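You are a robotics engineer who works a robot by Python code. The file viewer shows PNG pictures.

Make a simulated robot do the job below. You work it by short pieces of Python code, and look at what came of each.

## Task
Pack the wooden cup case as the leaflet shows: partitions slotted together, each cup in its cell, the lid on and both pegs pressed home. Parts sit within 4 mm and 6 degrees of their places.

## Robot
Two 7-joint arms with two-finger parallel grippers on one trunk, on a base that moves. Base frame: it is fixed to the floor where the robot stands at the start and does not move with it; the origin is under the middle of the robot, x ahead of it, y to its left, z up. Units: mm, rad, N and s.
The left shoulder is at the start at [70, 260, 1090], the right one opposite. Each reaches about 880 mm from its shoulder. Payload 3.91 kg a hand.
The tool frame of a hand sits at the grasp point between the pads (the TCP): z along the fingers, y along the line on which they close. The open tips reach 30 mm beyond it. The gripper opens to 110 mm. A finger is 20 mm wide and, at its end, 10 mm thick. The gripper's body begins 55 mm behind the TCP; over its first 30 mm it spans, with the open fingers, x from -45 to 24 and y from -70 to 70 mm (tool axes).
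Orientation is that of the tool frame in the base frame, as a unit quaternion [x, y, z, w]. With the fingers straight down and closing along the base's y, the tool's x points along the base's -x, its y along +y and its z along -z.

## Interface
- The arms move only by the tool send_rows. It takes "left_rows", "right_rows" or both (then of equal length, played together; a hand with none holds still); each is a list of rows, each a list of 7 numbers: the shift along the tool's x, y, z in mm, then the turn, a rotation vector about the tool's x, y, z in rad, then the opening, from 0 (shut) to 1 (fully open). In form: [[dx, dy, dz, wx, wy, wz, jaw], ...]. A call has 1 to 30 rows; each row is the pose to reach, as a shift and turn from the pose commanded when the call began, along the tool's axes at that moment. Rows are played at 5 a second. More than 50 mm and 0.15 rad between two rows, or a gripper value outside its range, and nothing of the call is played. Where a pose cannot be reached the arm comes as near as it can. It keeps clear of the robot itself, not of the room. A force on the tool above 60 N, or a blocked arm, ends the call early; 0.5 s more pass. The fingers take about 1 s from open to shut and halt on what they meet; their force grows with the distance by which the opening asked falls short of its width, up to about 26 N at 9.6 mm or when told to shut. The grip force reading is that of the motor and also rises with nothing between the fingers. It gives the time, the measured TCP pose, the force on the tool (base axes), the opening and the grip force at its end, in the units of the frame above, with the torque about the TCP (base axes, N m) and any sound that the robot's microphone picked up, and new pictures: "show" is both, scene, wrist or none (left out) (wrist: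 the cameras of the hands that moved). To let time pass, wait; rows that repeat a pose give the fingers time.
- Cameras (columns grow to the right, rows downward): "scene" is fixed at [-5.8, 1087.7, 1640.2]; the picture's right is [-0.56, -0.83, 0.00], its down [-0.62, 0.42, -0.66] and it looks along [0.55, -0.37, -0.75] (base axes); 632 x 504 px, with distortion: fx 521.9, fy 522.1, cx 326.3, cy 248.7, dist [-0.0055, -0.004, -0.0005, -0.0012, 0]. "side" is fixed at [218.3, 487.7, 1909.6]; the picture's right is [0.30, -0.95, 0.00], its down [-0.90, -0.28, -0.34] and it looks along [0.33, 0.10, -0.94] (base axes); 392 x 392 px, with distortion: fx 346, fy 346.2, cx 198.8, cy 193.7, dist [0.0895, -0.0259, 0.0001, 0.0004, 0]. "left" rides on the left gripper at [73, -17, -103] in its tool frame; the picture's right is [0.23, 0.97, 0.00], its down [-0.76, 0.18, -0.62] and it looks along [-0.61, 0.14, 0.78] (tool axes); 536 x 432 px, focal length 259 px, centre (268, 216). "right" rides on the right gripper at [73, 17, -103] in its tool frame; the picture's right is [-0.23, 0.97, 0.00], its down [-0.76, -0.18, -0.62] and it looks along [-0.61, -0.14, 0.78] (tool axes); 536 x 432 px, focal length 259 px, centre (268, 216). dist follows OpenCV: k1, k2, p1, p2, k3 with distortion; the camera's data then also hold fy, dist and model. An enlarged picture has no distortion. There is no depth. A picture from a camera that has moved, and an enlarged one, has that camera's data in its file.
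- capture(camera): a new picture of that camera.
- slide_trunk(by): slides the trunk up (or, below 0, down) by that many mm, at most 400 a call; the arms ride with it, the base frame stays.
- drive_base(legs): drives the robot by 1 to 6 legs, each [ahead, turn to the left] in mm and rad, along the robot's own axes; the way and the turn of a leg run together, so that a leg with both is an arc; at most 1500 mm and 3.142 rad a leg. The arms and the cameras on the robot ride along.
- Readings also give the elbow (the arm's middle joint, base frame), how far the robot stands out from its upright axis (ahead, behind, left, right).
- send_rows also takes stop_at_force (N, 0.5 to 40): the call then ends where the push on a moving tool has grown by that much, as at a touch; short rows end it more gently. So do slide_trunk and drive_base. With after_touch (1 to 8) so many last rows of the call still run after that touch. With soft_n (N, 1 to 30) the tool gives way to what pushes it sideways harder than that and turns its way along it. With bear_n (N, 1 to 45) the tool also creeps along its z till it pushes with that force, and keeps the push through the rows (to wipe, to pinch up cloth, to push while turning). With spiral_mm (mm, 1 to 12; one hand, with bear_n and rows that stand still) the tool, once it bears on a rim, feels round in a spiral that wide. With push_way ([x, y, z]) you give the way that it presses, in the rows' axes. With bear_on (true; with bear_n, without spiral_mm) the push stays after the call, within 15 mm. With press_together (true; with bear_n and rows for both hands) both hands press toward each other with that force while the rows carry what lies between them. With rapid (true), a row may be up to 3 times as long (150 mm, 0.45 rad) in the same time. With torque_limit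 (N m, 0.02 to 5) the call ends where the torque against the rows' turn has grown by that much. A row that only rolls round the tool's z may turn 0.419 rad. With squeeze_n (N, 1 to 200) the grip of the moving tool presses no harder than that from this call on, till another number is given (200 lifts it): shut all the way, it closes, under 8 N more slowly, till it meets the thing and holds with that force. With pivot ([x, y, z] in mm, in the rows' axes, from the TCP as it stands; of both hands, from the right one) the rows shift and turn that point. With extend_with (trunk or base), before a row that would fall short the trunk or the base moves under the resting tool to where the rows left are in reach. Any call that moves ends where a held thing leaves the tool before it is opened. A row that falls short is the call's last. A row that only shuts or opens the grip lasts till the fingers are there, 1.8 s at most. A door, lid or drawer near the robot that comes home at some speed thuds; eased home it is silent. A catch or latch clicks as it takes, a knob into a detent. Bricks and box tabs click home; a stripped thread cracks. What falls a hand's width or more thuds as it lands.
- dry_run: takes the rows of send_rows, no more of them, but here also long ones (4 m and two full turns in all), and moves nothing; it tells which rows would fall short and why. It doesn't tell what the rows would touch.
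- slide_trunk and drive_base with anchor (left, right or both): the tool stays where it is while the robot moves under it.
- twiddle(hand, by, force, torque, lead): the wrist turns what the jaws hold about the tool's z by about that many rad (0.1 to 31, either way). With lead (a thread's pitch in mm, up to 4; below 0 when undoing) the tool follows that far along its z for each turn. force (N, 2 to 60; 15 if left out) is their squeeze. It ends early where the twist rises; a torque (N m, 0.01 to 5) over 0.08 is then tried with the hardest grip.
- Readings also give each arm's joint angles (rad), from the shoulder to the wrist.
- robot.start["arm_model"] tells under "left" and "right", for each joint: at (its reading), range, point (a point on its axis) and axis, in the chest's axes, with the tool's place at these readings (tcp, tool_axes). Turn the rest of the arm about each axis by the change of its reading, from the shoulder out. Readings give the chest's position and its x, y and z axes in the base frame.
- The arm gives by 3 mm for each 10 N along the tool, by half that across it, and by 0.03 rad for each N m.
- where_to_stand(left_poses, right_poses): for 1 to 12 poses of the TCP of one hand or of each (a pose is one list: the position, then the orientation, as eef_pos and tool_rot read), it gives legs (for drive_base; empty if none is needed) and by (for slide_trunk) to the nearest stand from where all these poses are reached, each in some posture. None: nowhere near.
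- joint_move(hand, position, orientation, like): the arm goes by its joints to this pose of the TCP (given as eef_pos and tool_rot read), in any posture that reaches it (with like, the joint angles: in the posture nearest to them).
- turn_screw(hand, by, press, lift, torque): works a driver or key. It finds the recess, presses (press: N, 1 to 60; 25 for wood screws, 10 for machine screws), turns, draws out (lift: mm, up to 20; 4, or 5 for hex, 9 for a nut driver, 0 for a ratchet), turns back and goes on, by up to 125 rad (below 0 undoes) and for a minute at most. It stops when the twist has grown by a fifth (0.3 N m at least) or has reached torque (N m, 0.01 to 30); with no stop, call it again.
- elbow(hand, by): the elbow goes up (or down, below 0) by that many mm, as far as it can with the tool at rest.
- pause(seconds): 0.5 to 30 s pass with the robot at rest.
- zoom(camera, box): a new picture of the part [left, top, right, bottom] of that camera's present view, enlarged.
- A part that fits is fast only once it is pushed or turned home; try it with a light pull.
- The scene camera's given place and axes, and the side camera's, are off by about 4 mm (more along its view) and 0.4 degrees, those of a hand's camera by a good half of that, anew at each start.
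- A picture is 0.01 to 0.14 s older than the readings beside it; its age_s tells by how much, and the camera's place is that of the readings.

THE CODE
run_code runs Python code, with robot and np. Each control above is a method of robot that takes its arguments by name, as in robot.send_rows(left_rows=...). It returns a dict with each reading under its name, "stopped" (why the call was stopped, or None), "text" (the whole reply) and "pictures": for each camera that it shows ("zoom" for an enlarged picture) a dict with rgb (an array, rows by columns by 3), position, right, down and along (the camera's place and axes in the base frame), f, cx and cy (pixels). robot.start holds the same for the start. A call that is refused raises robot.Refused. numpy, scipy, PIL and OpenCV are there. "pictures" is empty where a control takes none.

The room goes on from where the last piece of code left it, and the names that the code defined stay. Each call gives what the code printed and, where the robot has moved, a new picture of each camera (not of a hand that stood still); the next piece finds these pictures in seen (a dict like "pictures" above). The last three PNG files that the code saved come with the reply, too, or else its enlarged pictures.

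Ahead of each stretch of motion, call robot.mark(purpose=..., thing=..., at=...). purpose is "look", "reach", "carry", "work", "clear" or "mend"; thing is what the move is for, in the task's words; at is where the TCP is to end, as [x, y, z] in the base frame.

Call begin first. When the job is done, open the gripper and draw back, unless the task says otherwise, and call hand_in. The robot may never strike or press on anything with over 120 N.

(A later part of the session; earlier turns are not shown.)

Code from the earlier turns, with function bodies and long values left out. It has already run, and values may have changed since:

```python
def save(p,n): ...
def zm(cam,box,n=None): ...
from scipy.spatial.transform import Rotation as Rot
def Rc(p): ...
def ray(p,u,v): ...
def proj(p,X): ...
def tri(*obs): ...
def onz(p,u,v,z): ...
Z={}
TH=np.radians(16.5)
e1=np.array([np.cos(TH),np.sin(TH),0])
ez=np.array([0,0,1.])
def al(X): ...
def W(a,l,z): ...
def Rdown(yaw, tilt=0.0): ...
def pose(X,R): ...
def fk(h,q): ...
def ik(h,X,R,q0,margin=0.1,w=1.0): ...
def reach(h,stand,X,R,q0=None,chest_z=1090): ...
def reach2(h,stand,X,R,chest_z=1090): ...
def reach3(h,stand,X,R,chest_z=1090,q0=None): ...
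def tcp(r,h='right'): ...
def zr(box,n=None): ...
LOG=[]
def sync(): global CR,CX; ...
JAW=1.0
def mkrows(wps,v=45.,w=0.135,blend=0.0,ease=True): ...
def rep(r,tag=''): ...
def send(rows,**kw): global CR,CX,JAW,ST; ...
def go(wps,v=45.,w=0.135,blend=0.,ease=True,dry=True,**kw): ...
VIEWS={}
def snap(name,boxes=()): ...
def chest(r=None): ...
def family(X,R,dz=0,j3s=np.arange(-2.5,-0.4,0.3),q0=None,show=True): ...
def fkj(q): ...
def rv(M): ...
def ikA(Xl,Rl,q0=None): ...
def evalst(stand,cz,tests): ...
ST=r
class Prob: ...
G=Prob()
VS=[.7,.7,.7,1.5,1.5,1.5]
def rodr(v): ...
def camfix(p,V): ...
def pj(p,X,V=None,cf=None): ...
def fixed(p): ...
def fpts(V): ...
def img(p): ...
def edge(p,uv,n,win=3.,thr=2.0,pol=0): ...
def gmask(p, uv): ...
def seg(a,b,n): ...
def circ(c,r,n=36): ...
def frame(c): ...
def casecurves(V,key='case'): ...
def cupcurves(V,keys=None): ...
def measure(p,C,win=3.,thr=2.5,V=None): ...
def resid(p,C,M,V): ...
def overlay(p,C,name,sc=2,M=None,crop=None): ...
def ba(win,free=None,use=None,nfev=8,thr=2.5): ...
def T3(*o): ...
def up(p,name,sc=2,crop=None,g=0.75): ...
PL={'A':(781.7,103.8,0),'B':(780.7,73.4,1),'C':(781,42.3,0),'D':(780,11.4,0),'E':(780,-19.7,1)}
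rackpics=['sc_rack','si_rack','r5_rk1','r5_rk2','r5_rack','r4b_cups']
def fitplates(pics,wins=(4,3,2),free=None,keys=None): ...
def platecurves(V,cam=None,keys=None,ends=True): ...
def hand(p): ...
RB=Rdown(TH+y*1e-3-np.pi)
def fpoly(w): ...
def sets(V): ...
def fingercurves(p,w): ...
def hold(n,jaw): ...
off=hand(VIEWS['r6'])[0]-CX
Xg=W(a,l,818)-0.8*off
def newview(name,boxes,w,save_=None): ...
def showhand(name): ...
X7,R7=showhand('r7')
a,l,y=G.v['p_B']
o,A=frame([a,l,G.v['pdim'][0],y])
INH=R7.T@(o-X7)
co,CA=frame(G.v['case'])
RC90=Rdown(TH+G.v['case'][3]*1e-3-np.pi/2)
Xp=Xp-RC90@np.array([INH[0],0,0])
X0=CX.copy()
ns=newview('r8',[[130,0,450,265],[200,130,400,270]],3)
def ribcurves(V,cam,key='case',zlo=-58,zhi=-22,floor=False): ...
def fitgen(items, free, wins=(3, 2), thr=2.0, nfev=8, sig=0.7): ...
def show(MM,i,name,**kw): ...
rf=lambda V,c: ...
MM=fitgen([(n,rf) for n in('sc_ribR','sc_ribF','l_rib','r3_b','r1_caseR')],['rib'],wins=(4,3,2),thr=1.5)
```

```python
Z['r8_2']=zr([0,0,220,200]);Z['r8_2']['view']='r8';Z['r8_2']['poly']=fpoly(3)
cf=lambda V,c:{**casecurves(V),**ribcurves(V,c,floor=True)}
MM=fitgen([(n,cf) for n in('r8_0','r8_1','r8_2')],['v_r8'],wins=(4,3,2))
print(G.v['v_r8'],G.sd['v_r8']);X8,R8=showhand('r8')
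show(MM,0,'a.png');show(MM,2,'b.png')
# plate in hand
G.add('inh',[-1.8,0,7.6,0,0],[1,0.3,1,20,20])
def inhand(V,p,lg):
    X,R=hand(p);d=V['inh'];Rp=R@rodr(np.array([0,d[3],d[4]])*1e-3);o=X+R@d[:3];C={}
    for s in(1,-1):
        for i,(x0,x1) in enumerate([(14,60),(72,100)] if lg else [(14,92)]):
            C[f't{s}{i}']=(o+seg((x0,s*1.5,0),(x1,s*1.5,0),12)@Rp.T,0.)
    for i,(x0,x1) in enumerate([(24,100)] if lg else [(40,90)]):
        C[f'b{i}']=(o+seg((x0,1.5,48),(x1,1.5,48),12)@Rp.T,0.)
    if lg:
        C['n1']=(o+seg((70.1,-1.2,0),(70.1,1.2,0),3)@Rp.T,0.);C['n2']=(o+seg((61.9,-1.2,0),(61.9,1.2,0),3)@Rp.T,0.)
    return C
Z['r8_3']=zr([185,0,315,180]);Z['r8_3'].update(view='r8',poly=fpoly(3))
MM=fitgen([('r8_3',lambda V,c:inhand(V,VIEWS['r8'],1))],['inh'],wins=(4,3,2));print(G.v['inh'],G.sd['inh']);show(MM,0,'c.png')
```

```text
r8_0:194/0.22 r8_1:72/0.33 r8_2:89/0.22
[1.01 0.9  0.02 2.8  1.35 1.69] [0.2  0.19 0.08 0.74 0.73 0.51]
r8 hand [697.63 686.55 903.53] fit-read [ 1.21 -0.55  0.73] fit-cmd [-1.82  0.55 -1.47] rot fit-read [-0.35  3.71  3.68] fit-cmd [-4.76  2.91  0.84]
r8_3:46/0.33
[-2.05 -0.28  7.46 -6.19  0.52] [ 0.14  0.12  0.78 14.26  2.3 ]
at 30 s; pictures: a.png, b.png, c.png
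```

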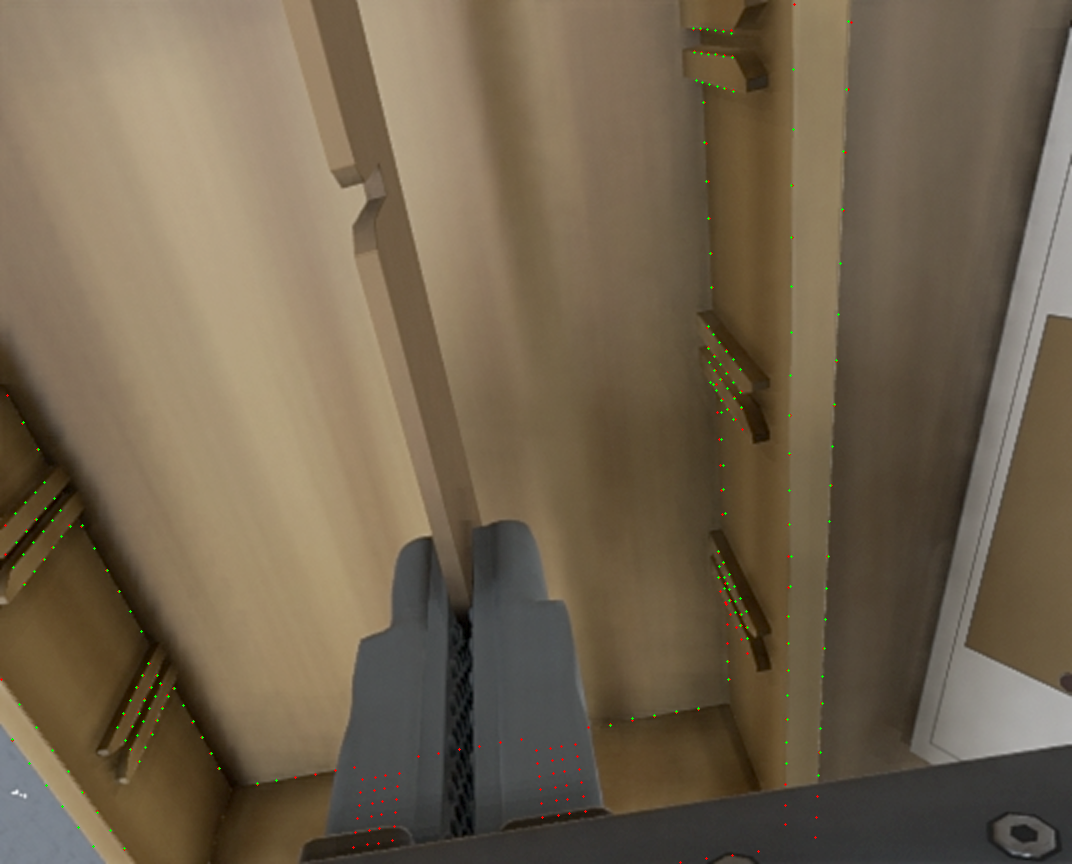

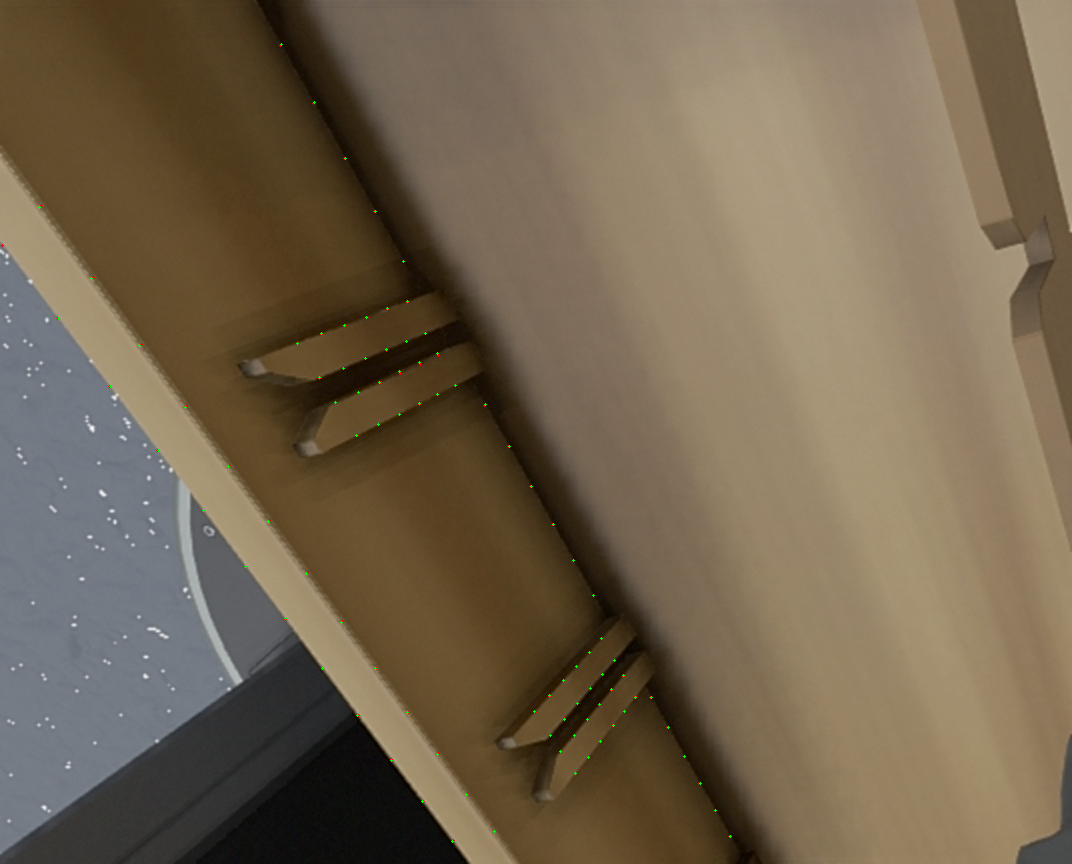

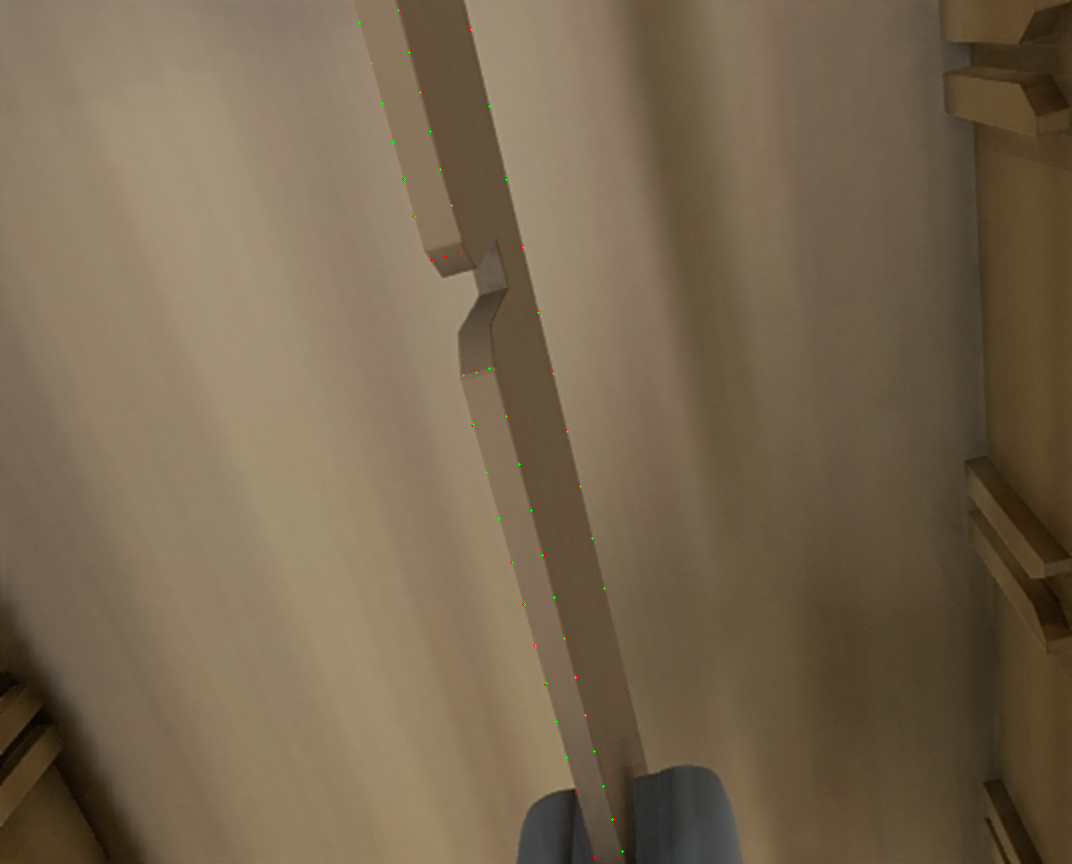

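```python
def corr(name):
    global EX,ER
    p=VIEWS[name];X,R=hand(p);EX=X-p['C'][0];ER=R@p['C'][1].T
def cp(X,R): return np.asarray(X)-EX,ER.T@R
corr('r8')
inh=np.array([-1.7,-0.25,7.6])
top=co+33*CA[0];top[2]=816.1
Xt,Rt=cp(top-RC90@inh,RC90)
r=go([(Xt+ez*68,Rt,None,10),(Xt-ez*2,Rt,None,8)],stop_at_force=6)
print(r['text'][-400:])
```

```text
t 33.4 stop stopped in row 9 (right hand): the force on the tool changed by as much as was asked; the commanded pose now lies on the row's line, as far along as the tool got alz [700.56 684.52 850.9 ] err [-0.62 -1.32 27.73] rot mrad [-2.99  4.65  0.8 ] F [-2.8, -0.4, -1.6] Tq [-0.01, 0.07, 0.02] w 2.2 25.8 q [ 1.52 -0.07 -2.03  1.27 -1.12  0.09 -1.42]
    ["right joints allow a turn about the tool's z of: [4.538, -1.92]", "stopped in row 9 (right hand): the force on the tool changed by as much as was asked; the commanded pose now lies on the row's line, as far along as the tool got"]
down, up): [-756.0, 184.0]
robot x, y, heading: [42.1, 547.1, 0.639]
stands out: [598.0, 284.0, 586.0, 323.0]
chest position: [40.8, 548.1, 1246.3]
chest axes: [[0.8022, 0.5971, 0.0001], [-0.5971, 0.8022, -0.0004], [-0.0003, 0.0002, 1.0]]
stopped in row 9 (right hand): the force on the tool changed by as much as was asked; the commanded pose now lies on the row's line, as far along as the tool got
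at 33 s; pictures: scene, right, side
```

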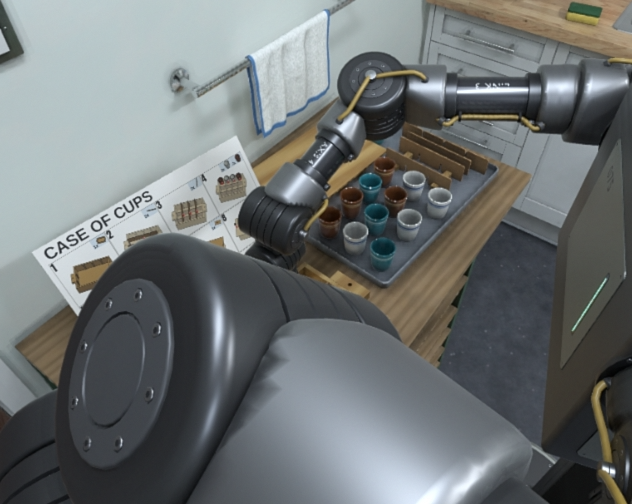

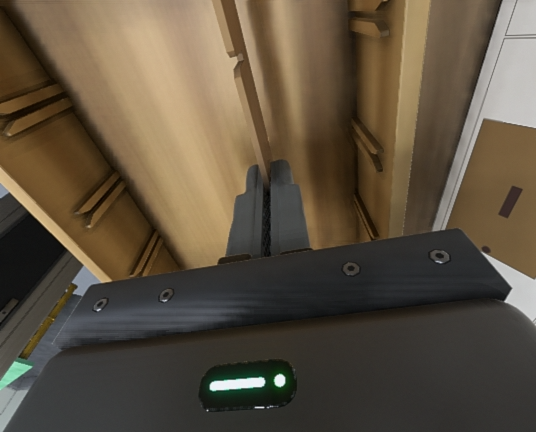

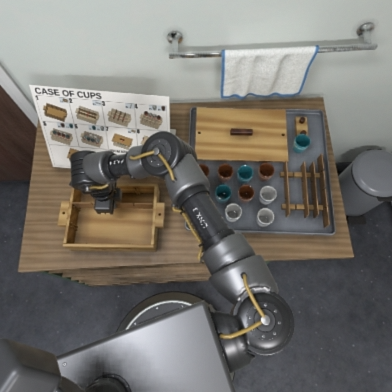

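```python
CX=np.array([Xt[0],Xt[1],850.9+0.7]);CR=Rt.copy()
ns=newview('r9',[[130,0,450,265],[0,0,260,280]],3)
MM=fitgen([(n,cf) for n in ns],['v_r9'],wins=(5,3,2))
X9,R9=showhand('r9');show(MM,0,'a.png')
zm('side',[52,160,172,270],'b.png');zm('left',[0,30,160,190],'c.png')
```

```text
cam in tool [  74.81   16.59 -102.5 ] in cmd [  73.89   16.11 -101.61]
r9_0:125/0.21 r9_1:111/0.22
r9 hand [700.3  686.02 850.58] fit-read [-0.26  1.5  -0.32] fit-cmd [-1.23  0.42 -1.02] rot fit-read [-1.19  0.89 -0.18] fit-cmd [-2.74  6.2   0.61]
at 33 s; pictures: a.png, b.png, c.png
```

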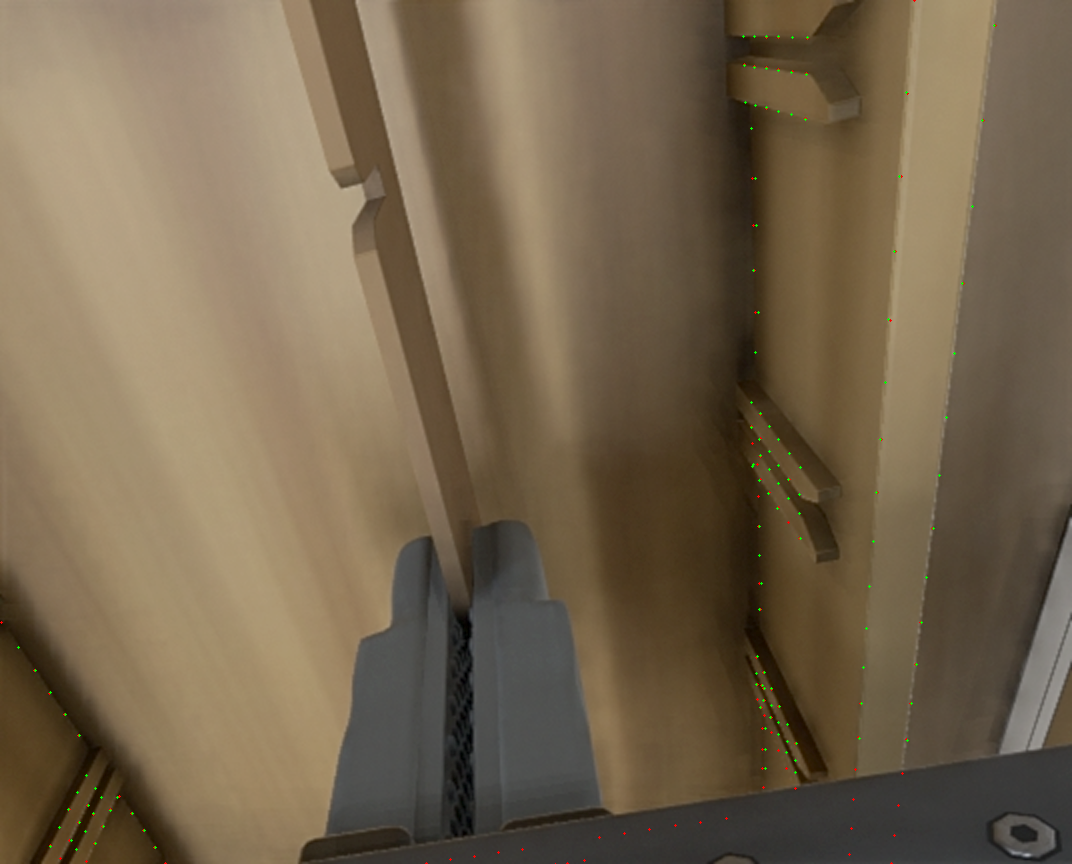

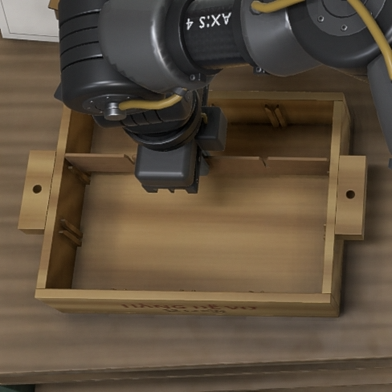

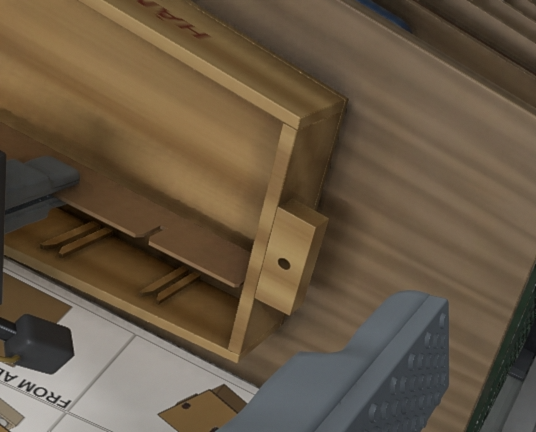

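```python
def send(rows,**kw):
    global ST,CX,CR,JAW
    r=robot.send_rows(right_rows=rows,**kw);ST=r
    X0,R0=CX.copy(),CR.copy()
    l=rows[-1];CX=X0+R0@np.array(l[:3]);CR=R0@Rot.from_rotvec(l[3:6]).as_matrix();JAW=l[6]
    if r['stopped']:
        Xm,Rm=tcp(r)
        if 'commanded pose now lies on the row' in r['stopped']:
            Pp=np.array([X0]+[X0+R0@np.array(x[:3]) for x in rows]);s=np.linspace(0,len(rows),60*len(rows))
            Q=np.stack([np.interp(s,np.arange(len(Pp)),Pp[:,i]) for i in range(3)],1);k=np.argmin(np.linalg.norm(Q-(Xm-EX),axis=1))
            CX=Q[k];l=rows[min(len(rows)-1,int(s[k]))];CR=R0@Rot.from_rotvec(l[3:6]).as_matrix();JAW=l[6]
        else: sync()
    LOG.append((CX.copy(),CR.copy(),r['text']))
    X,R=tcp(r)
    print('t',r['clock'],'STOP '+r['stopped'][:70] if r['stopped'] else '','alz',al(X),'err',al(X-CX),'mrad',al(1000*rv(R@CR.T)),'F',al(r['right_force']),'Tq',r['right_ft_torque'],'w',r['right_gripper_width'],r['right_finger_force'],'q',np.array(r['right_joint angles']))
    extra=[x for x in r['text'].split('\n') if not x.startswith(('clock','left_','right_','right joints','trunk travel','robot x','stands out','chest','stopped in row'))]
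    if extra: print('   ',extra)
    return r
corr('r9')
Xt,Rt=cp(top-RC90@inh,RC90);Xt-=0.4*e1
r=go([(Xt+ez*20,Rt,None,8),(Xt-ez*3,Rt,None,6)],stop_at_force=9)
```

```text
t 35.2  alz [698.95 685.41 821.8 ] err [-1.59 -0.32  0.09] mrad [-2.37 -1.    0.55] F [-0.94 -0.35  4.5 ] Tq [-0.1, 0.01, -0.01] w 2.3 25.8 q [ 1.48 -0.09 -2.06  1.21 -1.08  0.07 -1.45]
at 35 s; pictures: scene, right, side
```

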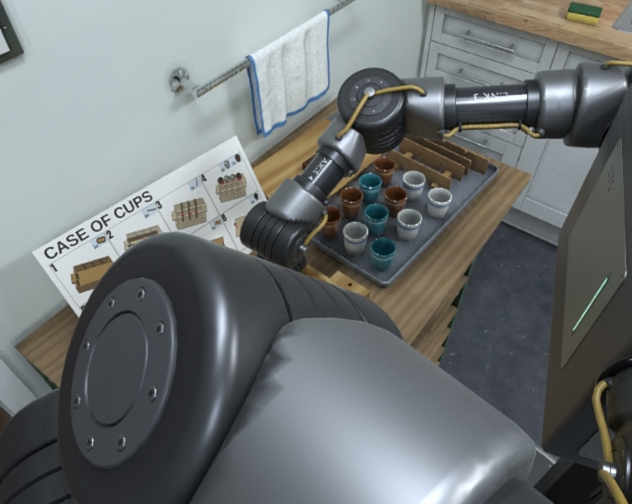

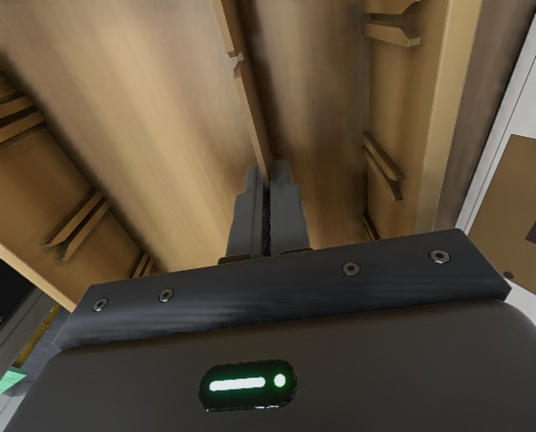

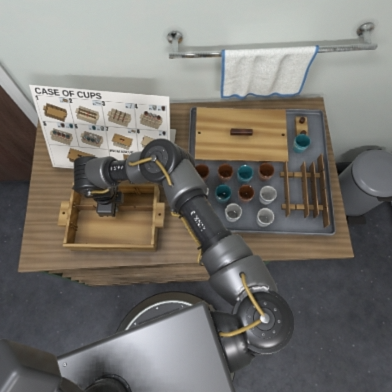

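```python
ns=newview('r10',[[130,0,450,265],[0,0,260,280],[185,0,315,180]],3)
MM=fitgen([(n,cf) for n in ns[:2]],['v_r10'],wins=(5,3,2))
X,R=showhand('r10')
MM=fitgen([(ns[2],lambda V,c:inhand(V,VIEWS['r10'],1))],['inh'],wins=(4,3,2));print(G.v['inh'],G.sd['inh'],al(X+R@G.v['inh'][:3]));show(MM,0,'a.png')
zm('left',[0,30,160,190],'c.png');zm('side',[52,160,172,270],'b.png')
```

```text
cam in tool [  74.39   18.38 -103.24] in cmd [  74.32   16.65 -103.19]
r10_0:77/0.24 r10_1:51/0.12
r10 hand [699.94 686.58 822.97] fit-read [0.99 1.17 1.17] fit-cmd [-0.59  0.85  1.25] rot fit-read [-0.72  1.53 -0.45] fit-cmd [-3.09  0.53  0.1 ]
r10_2:43/0.12
[ -2.33  -0.35   8.23 -27.56  -4.53] [ 0.14  0.12  0.78 14.59  2.32] [699.64 684.25 814.74]
at 35 s; pictures: a.png, c.png, b.png
```

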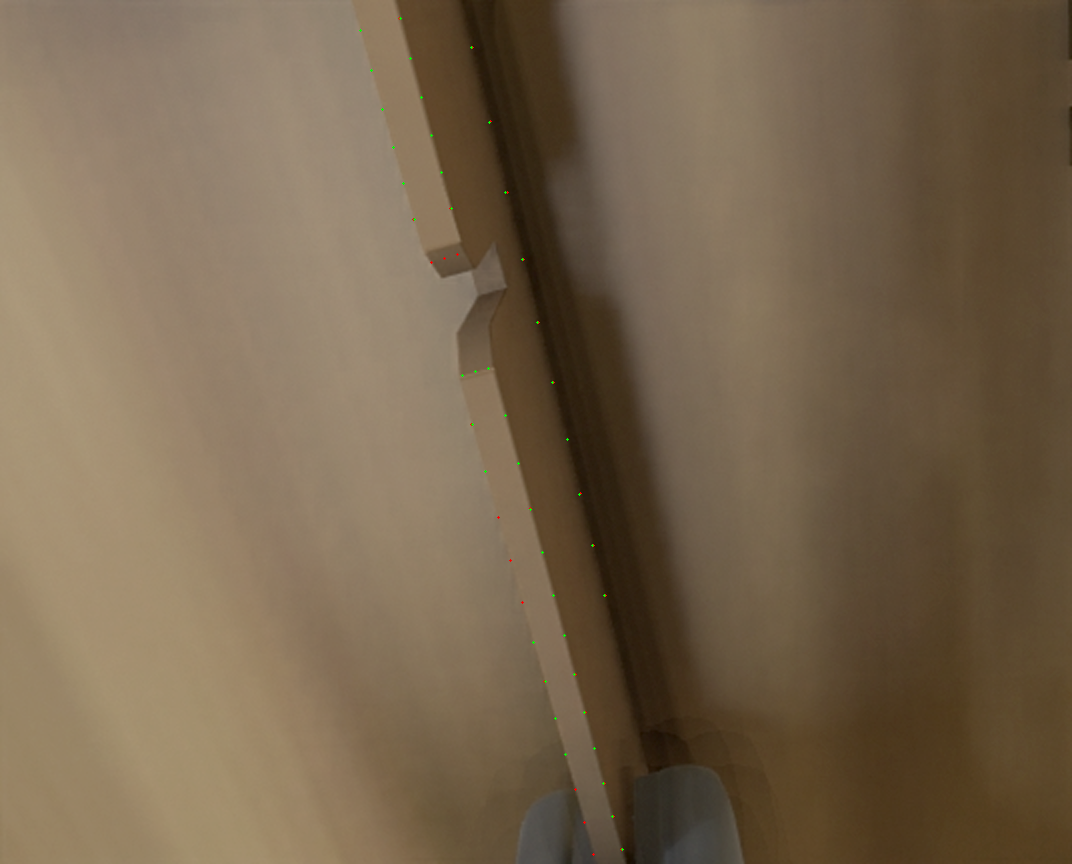

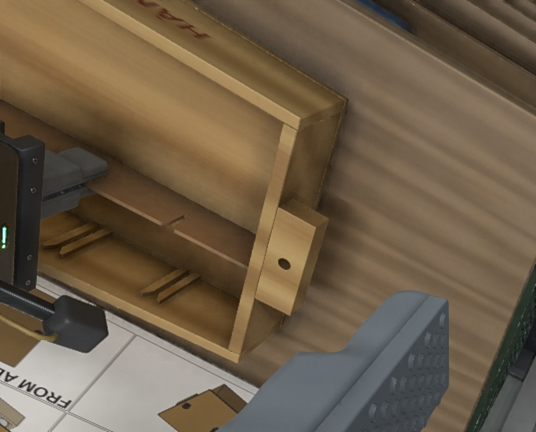

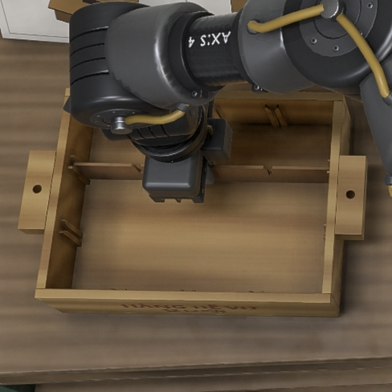

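```python
robot.mark(purpose='clear',thing='long partition',at=[float(CX[0]),float(CX[1]),890.])
send(hold(1,20))
def reach_plate(k,lift=True):
    a,l,y=G.v['p_'+k];Rg=Rdown(TH+y*1e-3-np.pi);Xg=W(a+0.5,l-0.3,817.5)
    robot.mark(purpose='reach',thing='long partition' if PL[k][2] else 'short partition',at=Xg.tolist())
    X0=CX.copy()
    go([(np.r_[X0[:2],870],CR,20,25),(np.r_[X0[:2],900],CR,20,35),(np.r_[Xg[:2],900],Rg,20),(np.r_[Xg[:2],865],Rg,20,30),(Xg,Rg,18,20)],blend=0.8)
reach_plate('E')
ns=newview('r11',[[130,0,400,270],[0,60,200,290]],18)
pf=lambda keys:(lambda V,c:platecurves(V,c,keys))
MM=fitgen([(ns[0],pf('ACDE')),(ns[1],lambda V,c:{**cupcurves(V),**platecurves(V,c,'ACDE')})],['v_r11'],wins=(6,4,2.5))
X,R=showhand('r11');print(G.v['p_E'],G.sd['v_r11']);show(MM,0,'a.png');zm('side',[52,160,172,270],'b.png')
```

```text
t 36.3  alz [699.23 685.64 821.6 ] err [-1.31 -0.09 -0.11] mrad [-5.16 -0.6   0.54] F [-0.37 -0.2   0.2 ] Tq [-0.01, 0.04, -0.02] w 20.2 0.0 q [ 1.48 -0.09 -2.06  1.21 -1.08  0.07 -1.45]
t 41.7  alz [778.71 -18.53 819.7 ] err [-1.45  1.26  2.29] mrad [-1.98  0.3  -0.07] F [0.07 0.6  0.5 ] Tq [0.01, 0.0, -0.03] w 18.1 0.1 q [ 1.46  1.33 -2.14  1.22 -0.92  0.19 -1.24]
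cam in tool [  74.37   17.48 -101.69] in cmd [  72.92   16.04 -103.99]
r11_0:68/0.08 r11_1:82/0.12
r11 hand [780.02 -19.56 819.43] fit-read [ 1.31 -1.03 -0.27] fit-cmd [-0.14  0.23  2.01] rot fit-read [ 0.59 -0.26  0.45] fit-cmd [-1.38  0.05  0.38]
[779.66 -19.5  -15.15] [0.18 0.54 0.44 1.11 0.96 0.8 ]
at 42 s; pictures: scene, right, side, a.png, b.png
```

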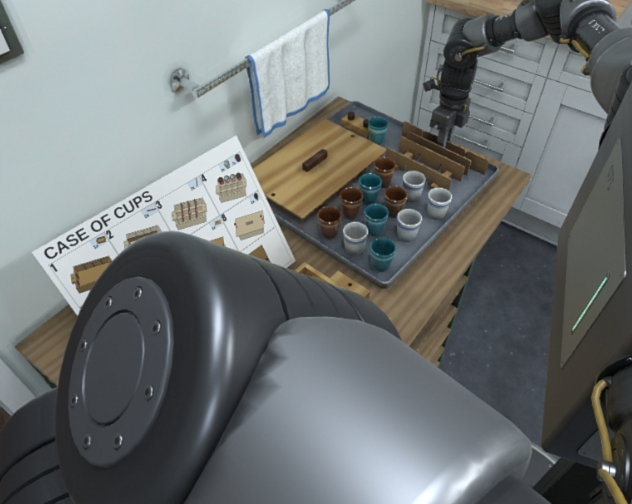

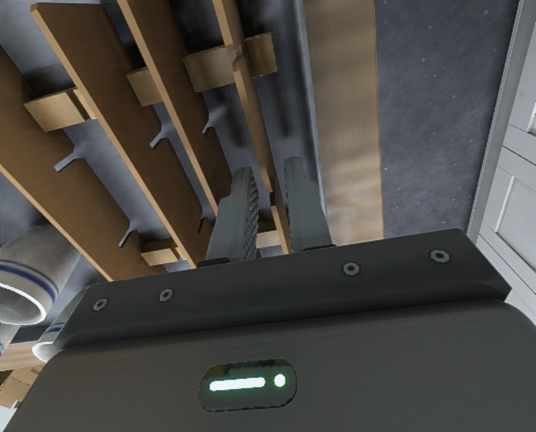

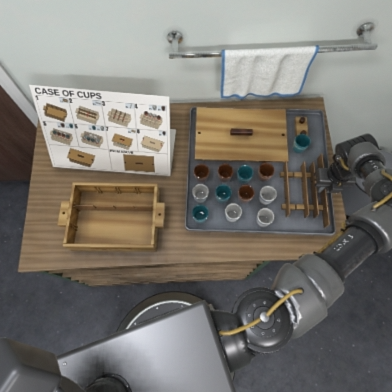

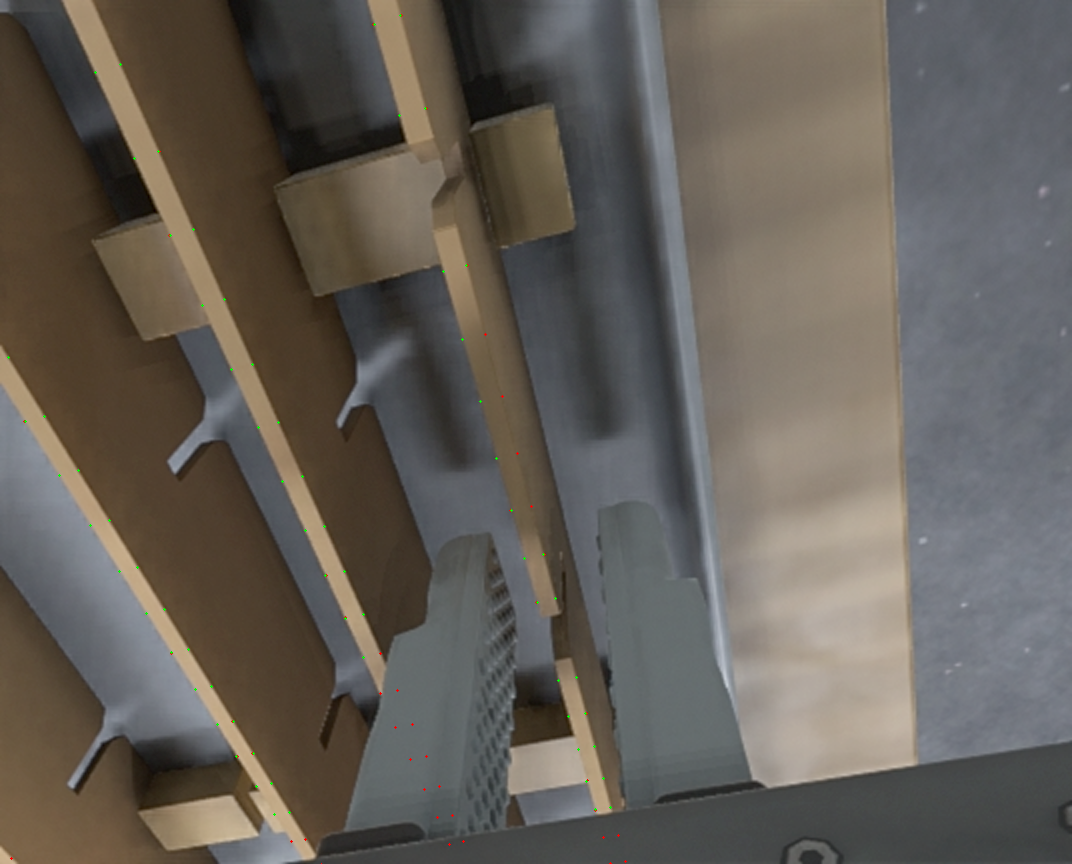

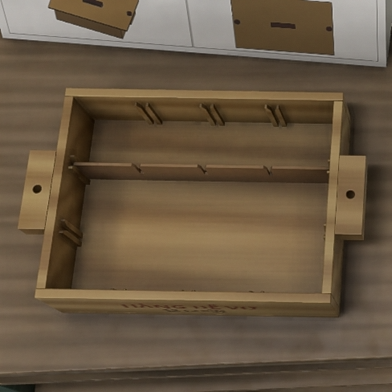

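```python
a,l,y=G.v['p_E'];X,R=hand(VIEWS['r11']);inh=R.T@(W(a,l,G.v['pdim'][0])-X);inh[1]=-0.25;print(inh)
send(hold(1,0))
corr('r8')
top=co-33*CA[0];top[2]=815.6
Xt,Rt=cp(top-RC90@inh,RC90)
robot.mark(purpose='carry',thing='long partition',at=Xt.tolist())
X0=CX.copy()
go([(X0+ez*30,CR,None,15),(X0+ez*100,CR,None,35),(np.r_[Xt[:2],922],Rt,None),(Xt+ez*78,Rt,None,25)],blend=0.9)
ns=newview('r12',[[130,0,450,265],[0,0,260,280],[185,0,315,180],[330,0,536,240]],3)
MM=fitgen([(n,cf) for n in (ns[0],ns[1],ns[3])],['v_r12'],wins=(4,3,2))
X,R=showhand('r12');show(MM,0,'a.png')
def inhand(V,p,lg):
    X,R=hand(p);d=V['inh'];Rp=R@rodr(np.array([0,d[3],d[4]])*1e-3);o=X+R@d[:3];C={}
    for s in(1,-1):
        for i,(x0,x1) in enumerate([(14,60),(72,100)] if lg else [(14,92)]):
            C[f't{s}{i}']=(o+seg((x0,s*1.5,0),(x1,s*1.5,0),12)@Rp.T,0.)
    for i,(x0,x1) in enumerate([(24,100)] if lg else [(40,90)]):
        C[f'b{i}']=(o+seg((x0,1.5,48),(x1,1.5,48),12)@Rp.T,0.)
    if lg:
        C['n1']=(o+seg((70.5,-1.2,0),(70.5,1.2,0),3)@Rp.T,0.);C['n2']=(o+seg((61.5,-1.2,0),(61.5,1.2,0),3)@Rp.T,0.)
    return C
G.add('inh',[*inh,0,0],[1,0.3,0.5,5,10])
MM=fitgen([(ns[2],lambda V,c:inhand(V,VIEWS['r12'],1))],['inh'],wins=(4,3,2));print(G.v['inh'],al(X+R@G.v['inh'][:3]),al(top));show(MM,0,'b.png')
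```

```text
[-0.36 -0.25  7.72]
t 42.6  alz [778.8  -18.56 819.5 ] err [-1.36  1.23  2.09] mrad [-1.98  0.3  -0.07] F [-0.47 -0.17  0.7 ] Tq [-0.02, 0.0, 0.01] w 2.4 25.8 q [ 1.46  1.33 -2.14  1.22 -0.92  0.19 -1.24]
t 47.7  alz [632.39 684.27 902.3 ] err [-3.15 -0.08 -0.57] mrad [2.45 3.29 2.4 ] F [-0.28 -0.96  0.2 ] Tq [-0.05, 0.0, 0.0] w 1.9 26.0 q [ 1.65 -0.07 -1.98  1.6  -1.15  0.06 -1.13]
cam in tool [  73.87   16.84 -103.48] in cmd [  73.57   13.85 -103.04]
r12_0:205/0.23 r12_1:116/0.27 r12_3:128/0.19
r12 hand [632.9  683.63 902.69] fit-read [ 0.52 -0.64  0.39] fit-cmd [-2.63 -0.72 -0.19] rot fit-read [-0.81  0.55 -0.29] fit-cmd [1.64 3.84 2.11]
r12_2:42/0.37
[ 0.41 -0.4   7.93 -1.61  1.  ] [632.5  684.08 894.76] [633.46 684.55 815.6 ]
at 48 s; pictures: scene, right, side, a.png, b.png
```

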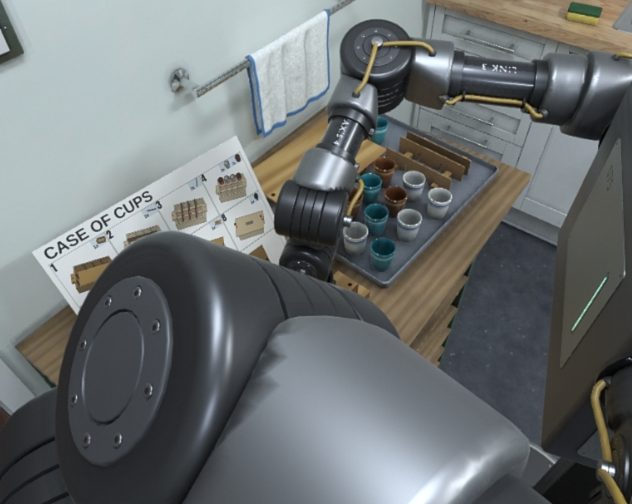

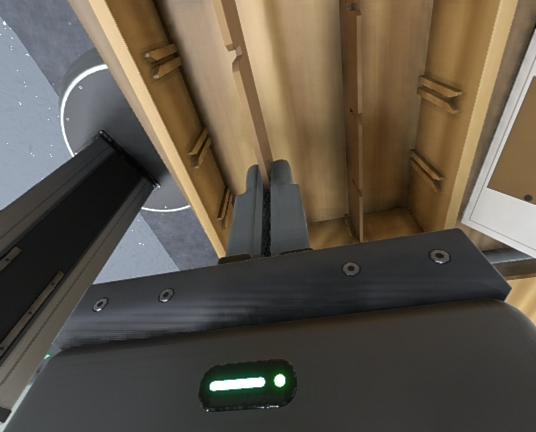

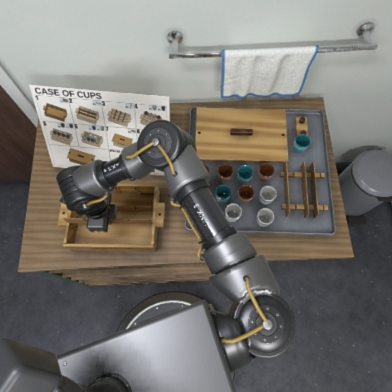

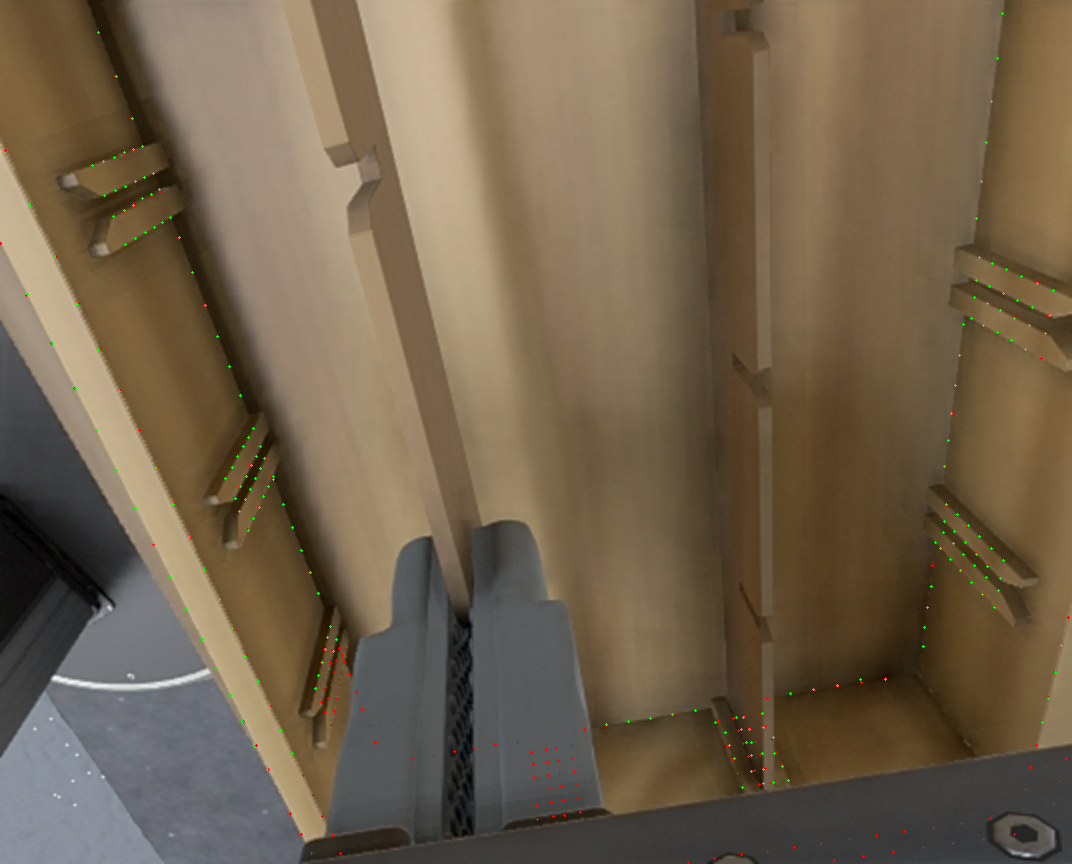

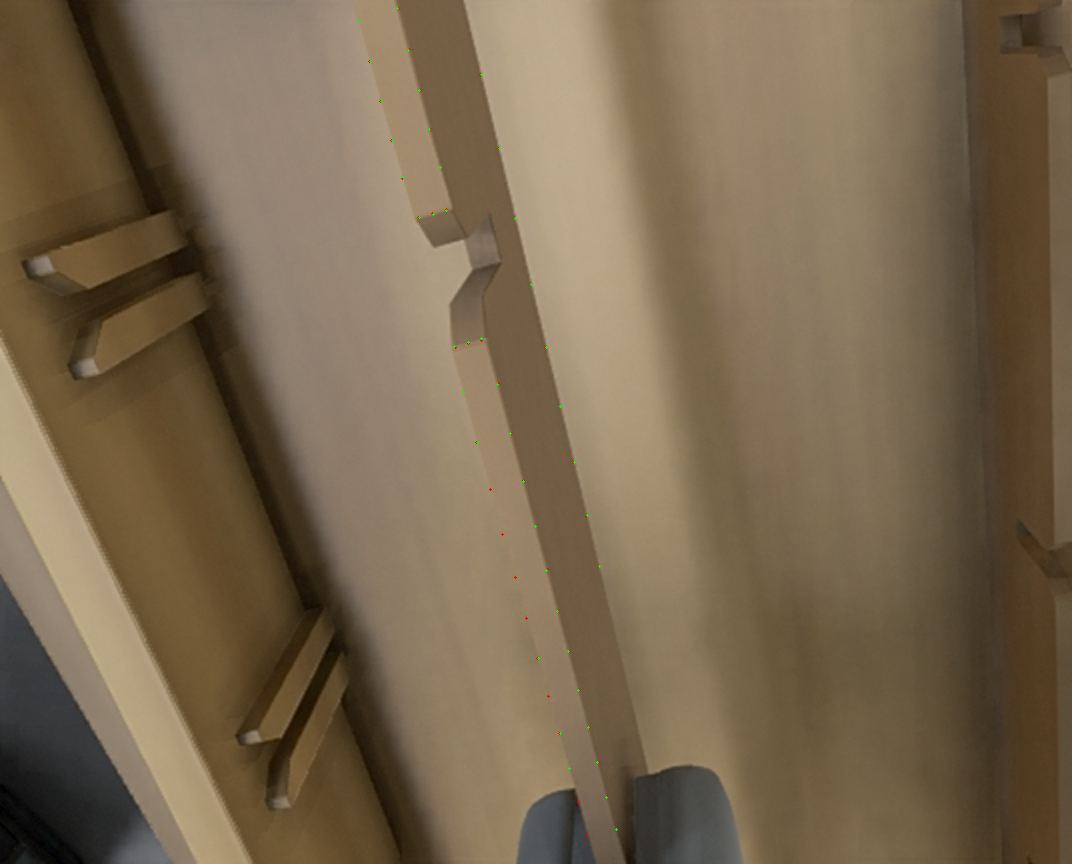

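```python
corr('r12');inh=G.v['inh'][:3].copy();inh[1]=-0.3
Xt,Rt=cp(top-RC90@inh,RC90)
r=go([(Xt+ez*66-0.3*e1,Rt,None,10),(Xt-ez*3-1.0*e1,Rt,None,8)],stop_at_force=10)
ns=newview('r13',[[130,0,450,265],[0,0,260,280]],3)
MM=fitgen([(n,cf) for n in ns],['v_r13'],wins=(5,3,2));X,R=showhand('r13');print(al(X+R@inh))
zm('left',[0,30,160,190],'c.png')
```

```text
t 51.4  alz [632.82 686.44 823.1 ] err [-2.57  1.58  2.38] mrad [ 2.01 -3.36  2.06] F [0.61 0.65 4.2 ] Tq [-0.37, -0.11, -0.03] w 2.0 26.0 q [ 1.5  -0.11 -2.08  1.45 -1.06 -0.02 -1.22]
cam in tool [  71.97   17.04 -102.85] in cmd [  73.37   13.98 -105.46]
r13_0:41/0.30 r13_1:84/0.24
r13 hand [632.96 685.01 822.31] fit-read [ 0.14 -1.43 -0.79] fit-cmd [-2.43  0.16  1.59] rot fit-read [-2.3   3.41  2.6 ] fit-cmd [-0.29  0.05  4.67]
[632.69 685.4  814.37]
at 51 s; pictures: scene, right, side, c.png
```

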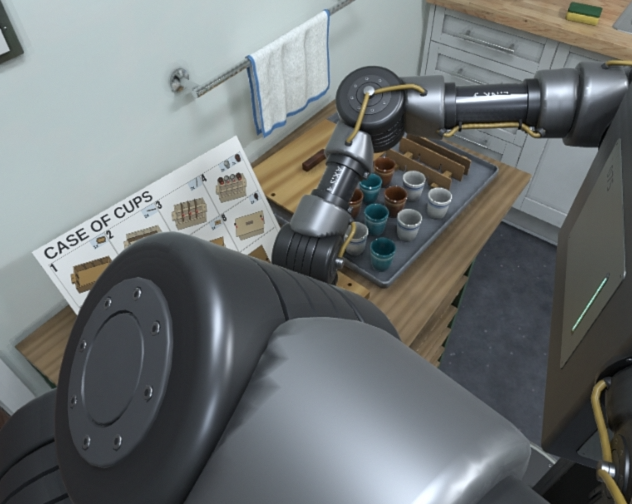

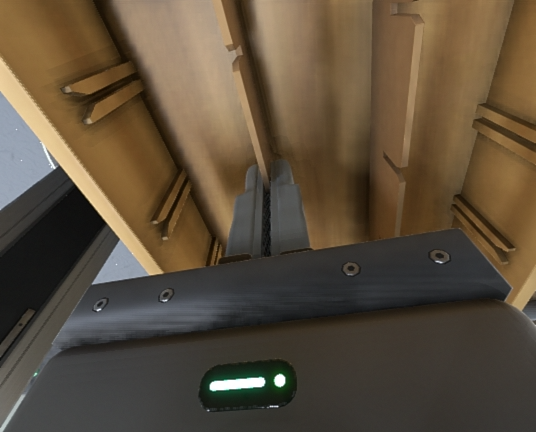

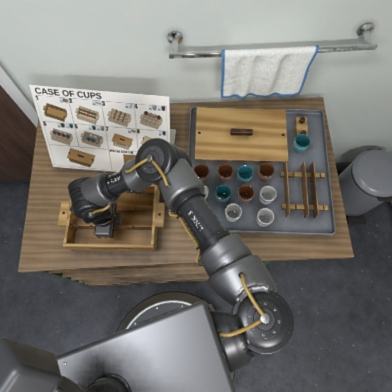

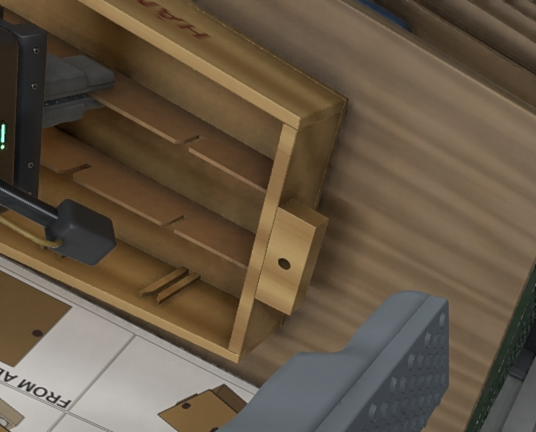

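```python
robot.mark(purpose='clear',thing='long partition',at=[float(CX[0]),float(CX[1]),890.])
send(hold(1,20))
reach_plate('A')
ns=newview('r14',[[150,0,450,270],[0,40,240,290]],18)
MM=fitgen([(ns[0],pf('ACD')),(ns[1],lambda V,c:cupcurves(V))],['v_r14'],wins=(6,4,2.5))
X,R=showhand('r14');print(G.v['p_A'],G.sd['v_r14']);show(MM,0,'a.png')
def checkcase(name,sv='b.png'):
    Z[name]=dict(zm('side',[52,160,172,270]));Z[name].update(cam='side',view='side')
    G.add('case2',G.v['case'].copy(),[5,5,0.01,30])
    MM=fitgen([(name,lambda V,c:casecurves(V,'case2'))],['case2'],wins=(3,2));print('case now',G.v['case2'],'was',G.v['case'])
    if sv: up(Z[name],sv)
checkcase('si_c2')
```

```text
t 52.6  alz [632.9  686.73 822.9 ] err [-2.48  1.87  2.18] mrad [-1.98 -1.35  2.05] F [-0.33 -0.42  0.4 ] Tq [0.02, 0.01, -0.01] w 20.3 0.1 q [ 1.5  -0.11 -2.08  1.45 -1.06 -0.02 -1.22]
t 57.5  alz [780.77 104.97 818.1 ] err [-1.37  0.8   0.67] mrad [-1.68  2.28  4.  ] F [-0.58  0.17  0.4 ] Tq [0.03, 0.0, 0.01] w 18.2 0.0 q [ 1.5   1.23 -2.13  1.52 -0.95  0.01 -0.91]
cam in tool [  72.8    16.47 -103.04] in cmd [  71.71   15.21 -103.57]
r14_0:66/0.19 r14_1:97/0.80
r14 hand [781.17 104.85 818.67] fit-read [ 0.4  -0.13  0.57] fit-cmd [-0.97  0.68  1.24] rot fit-read [ 0.57 -0.92 -0.62] fit-cmd [-1.11  1.36  3.38]
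[781.64 104.46 -14.97] [0.09 0.13 0.06 0.97 0.57 0.7 ]
si_c2:284/0.20
case now [667.08 684.65 836.9   -0.62] was [666.46 684.5  836.9   -1.33]
at 58 s; pictures: scene, right, side, a.png, b.png
```

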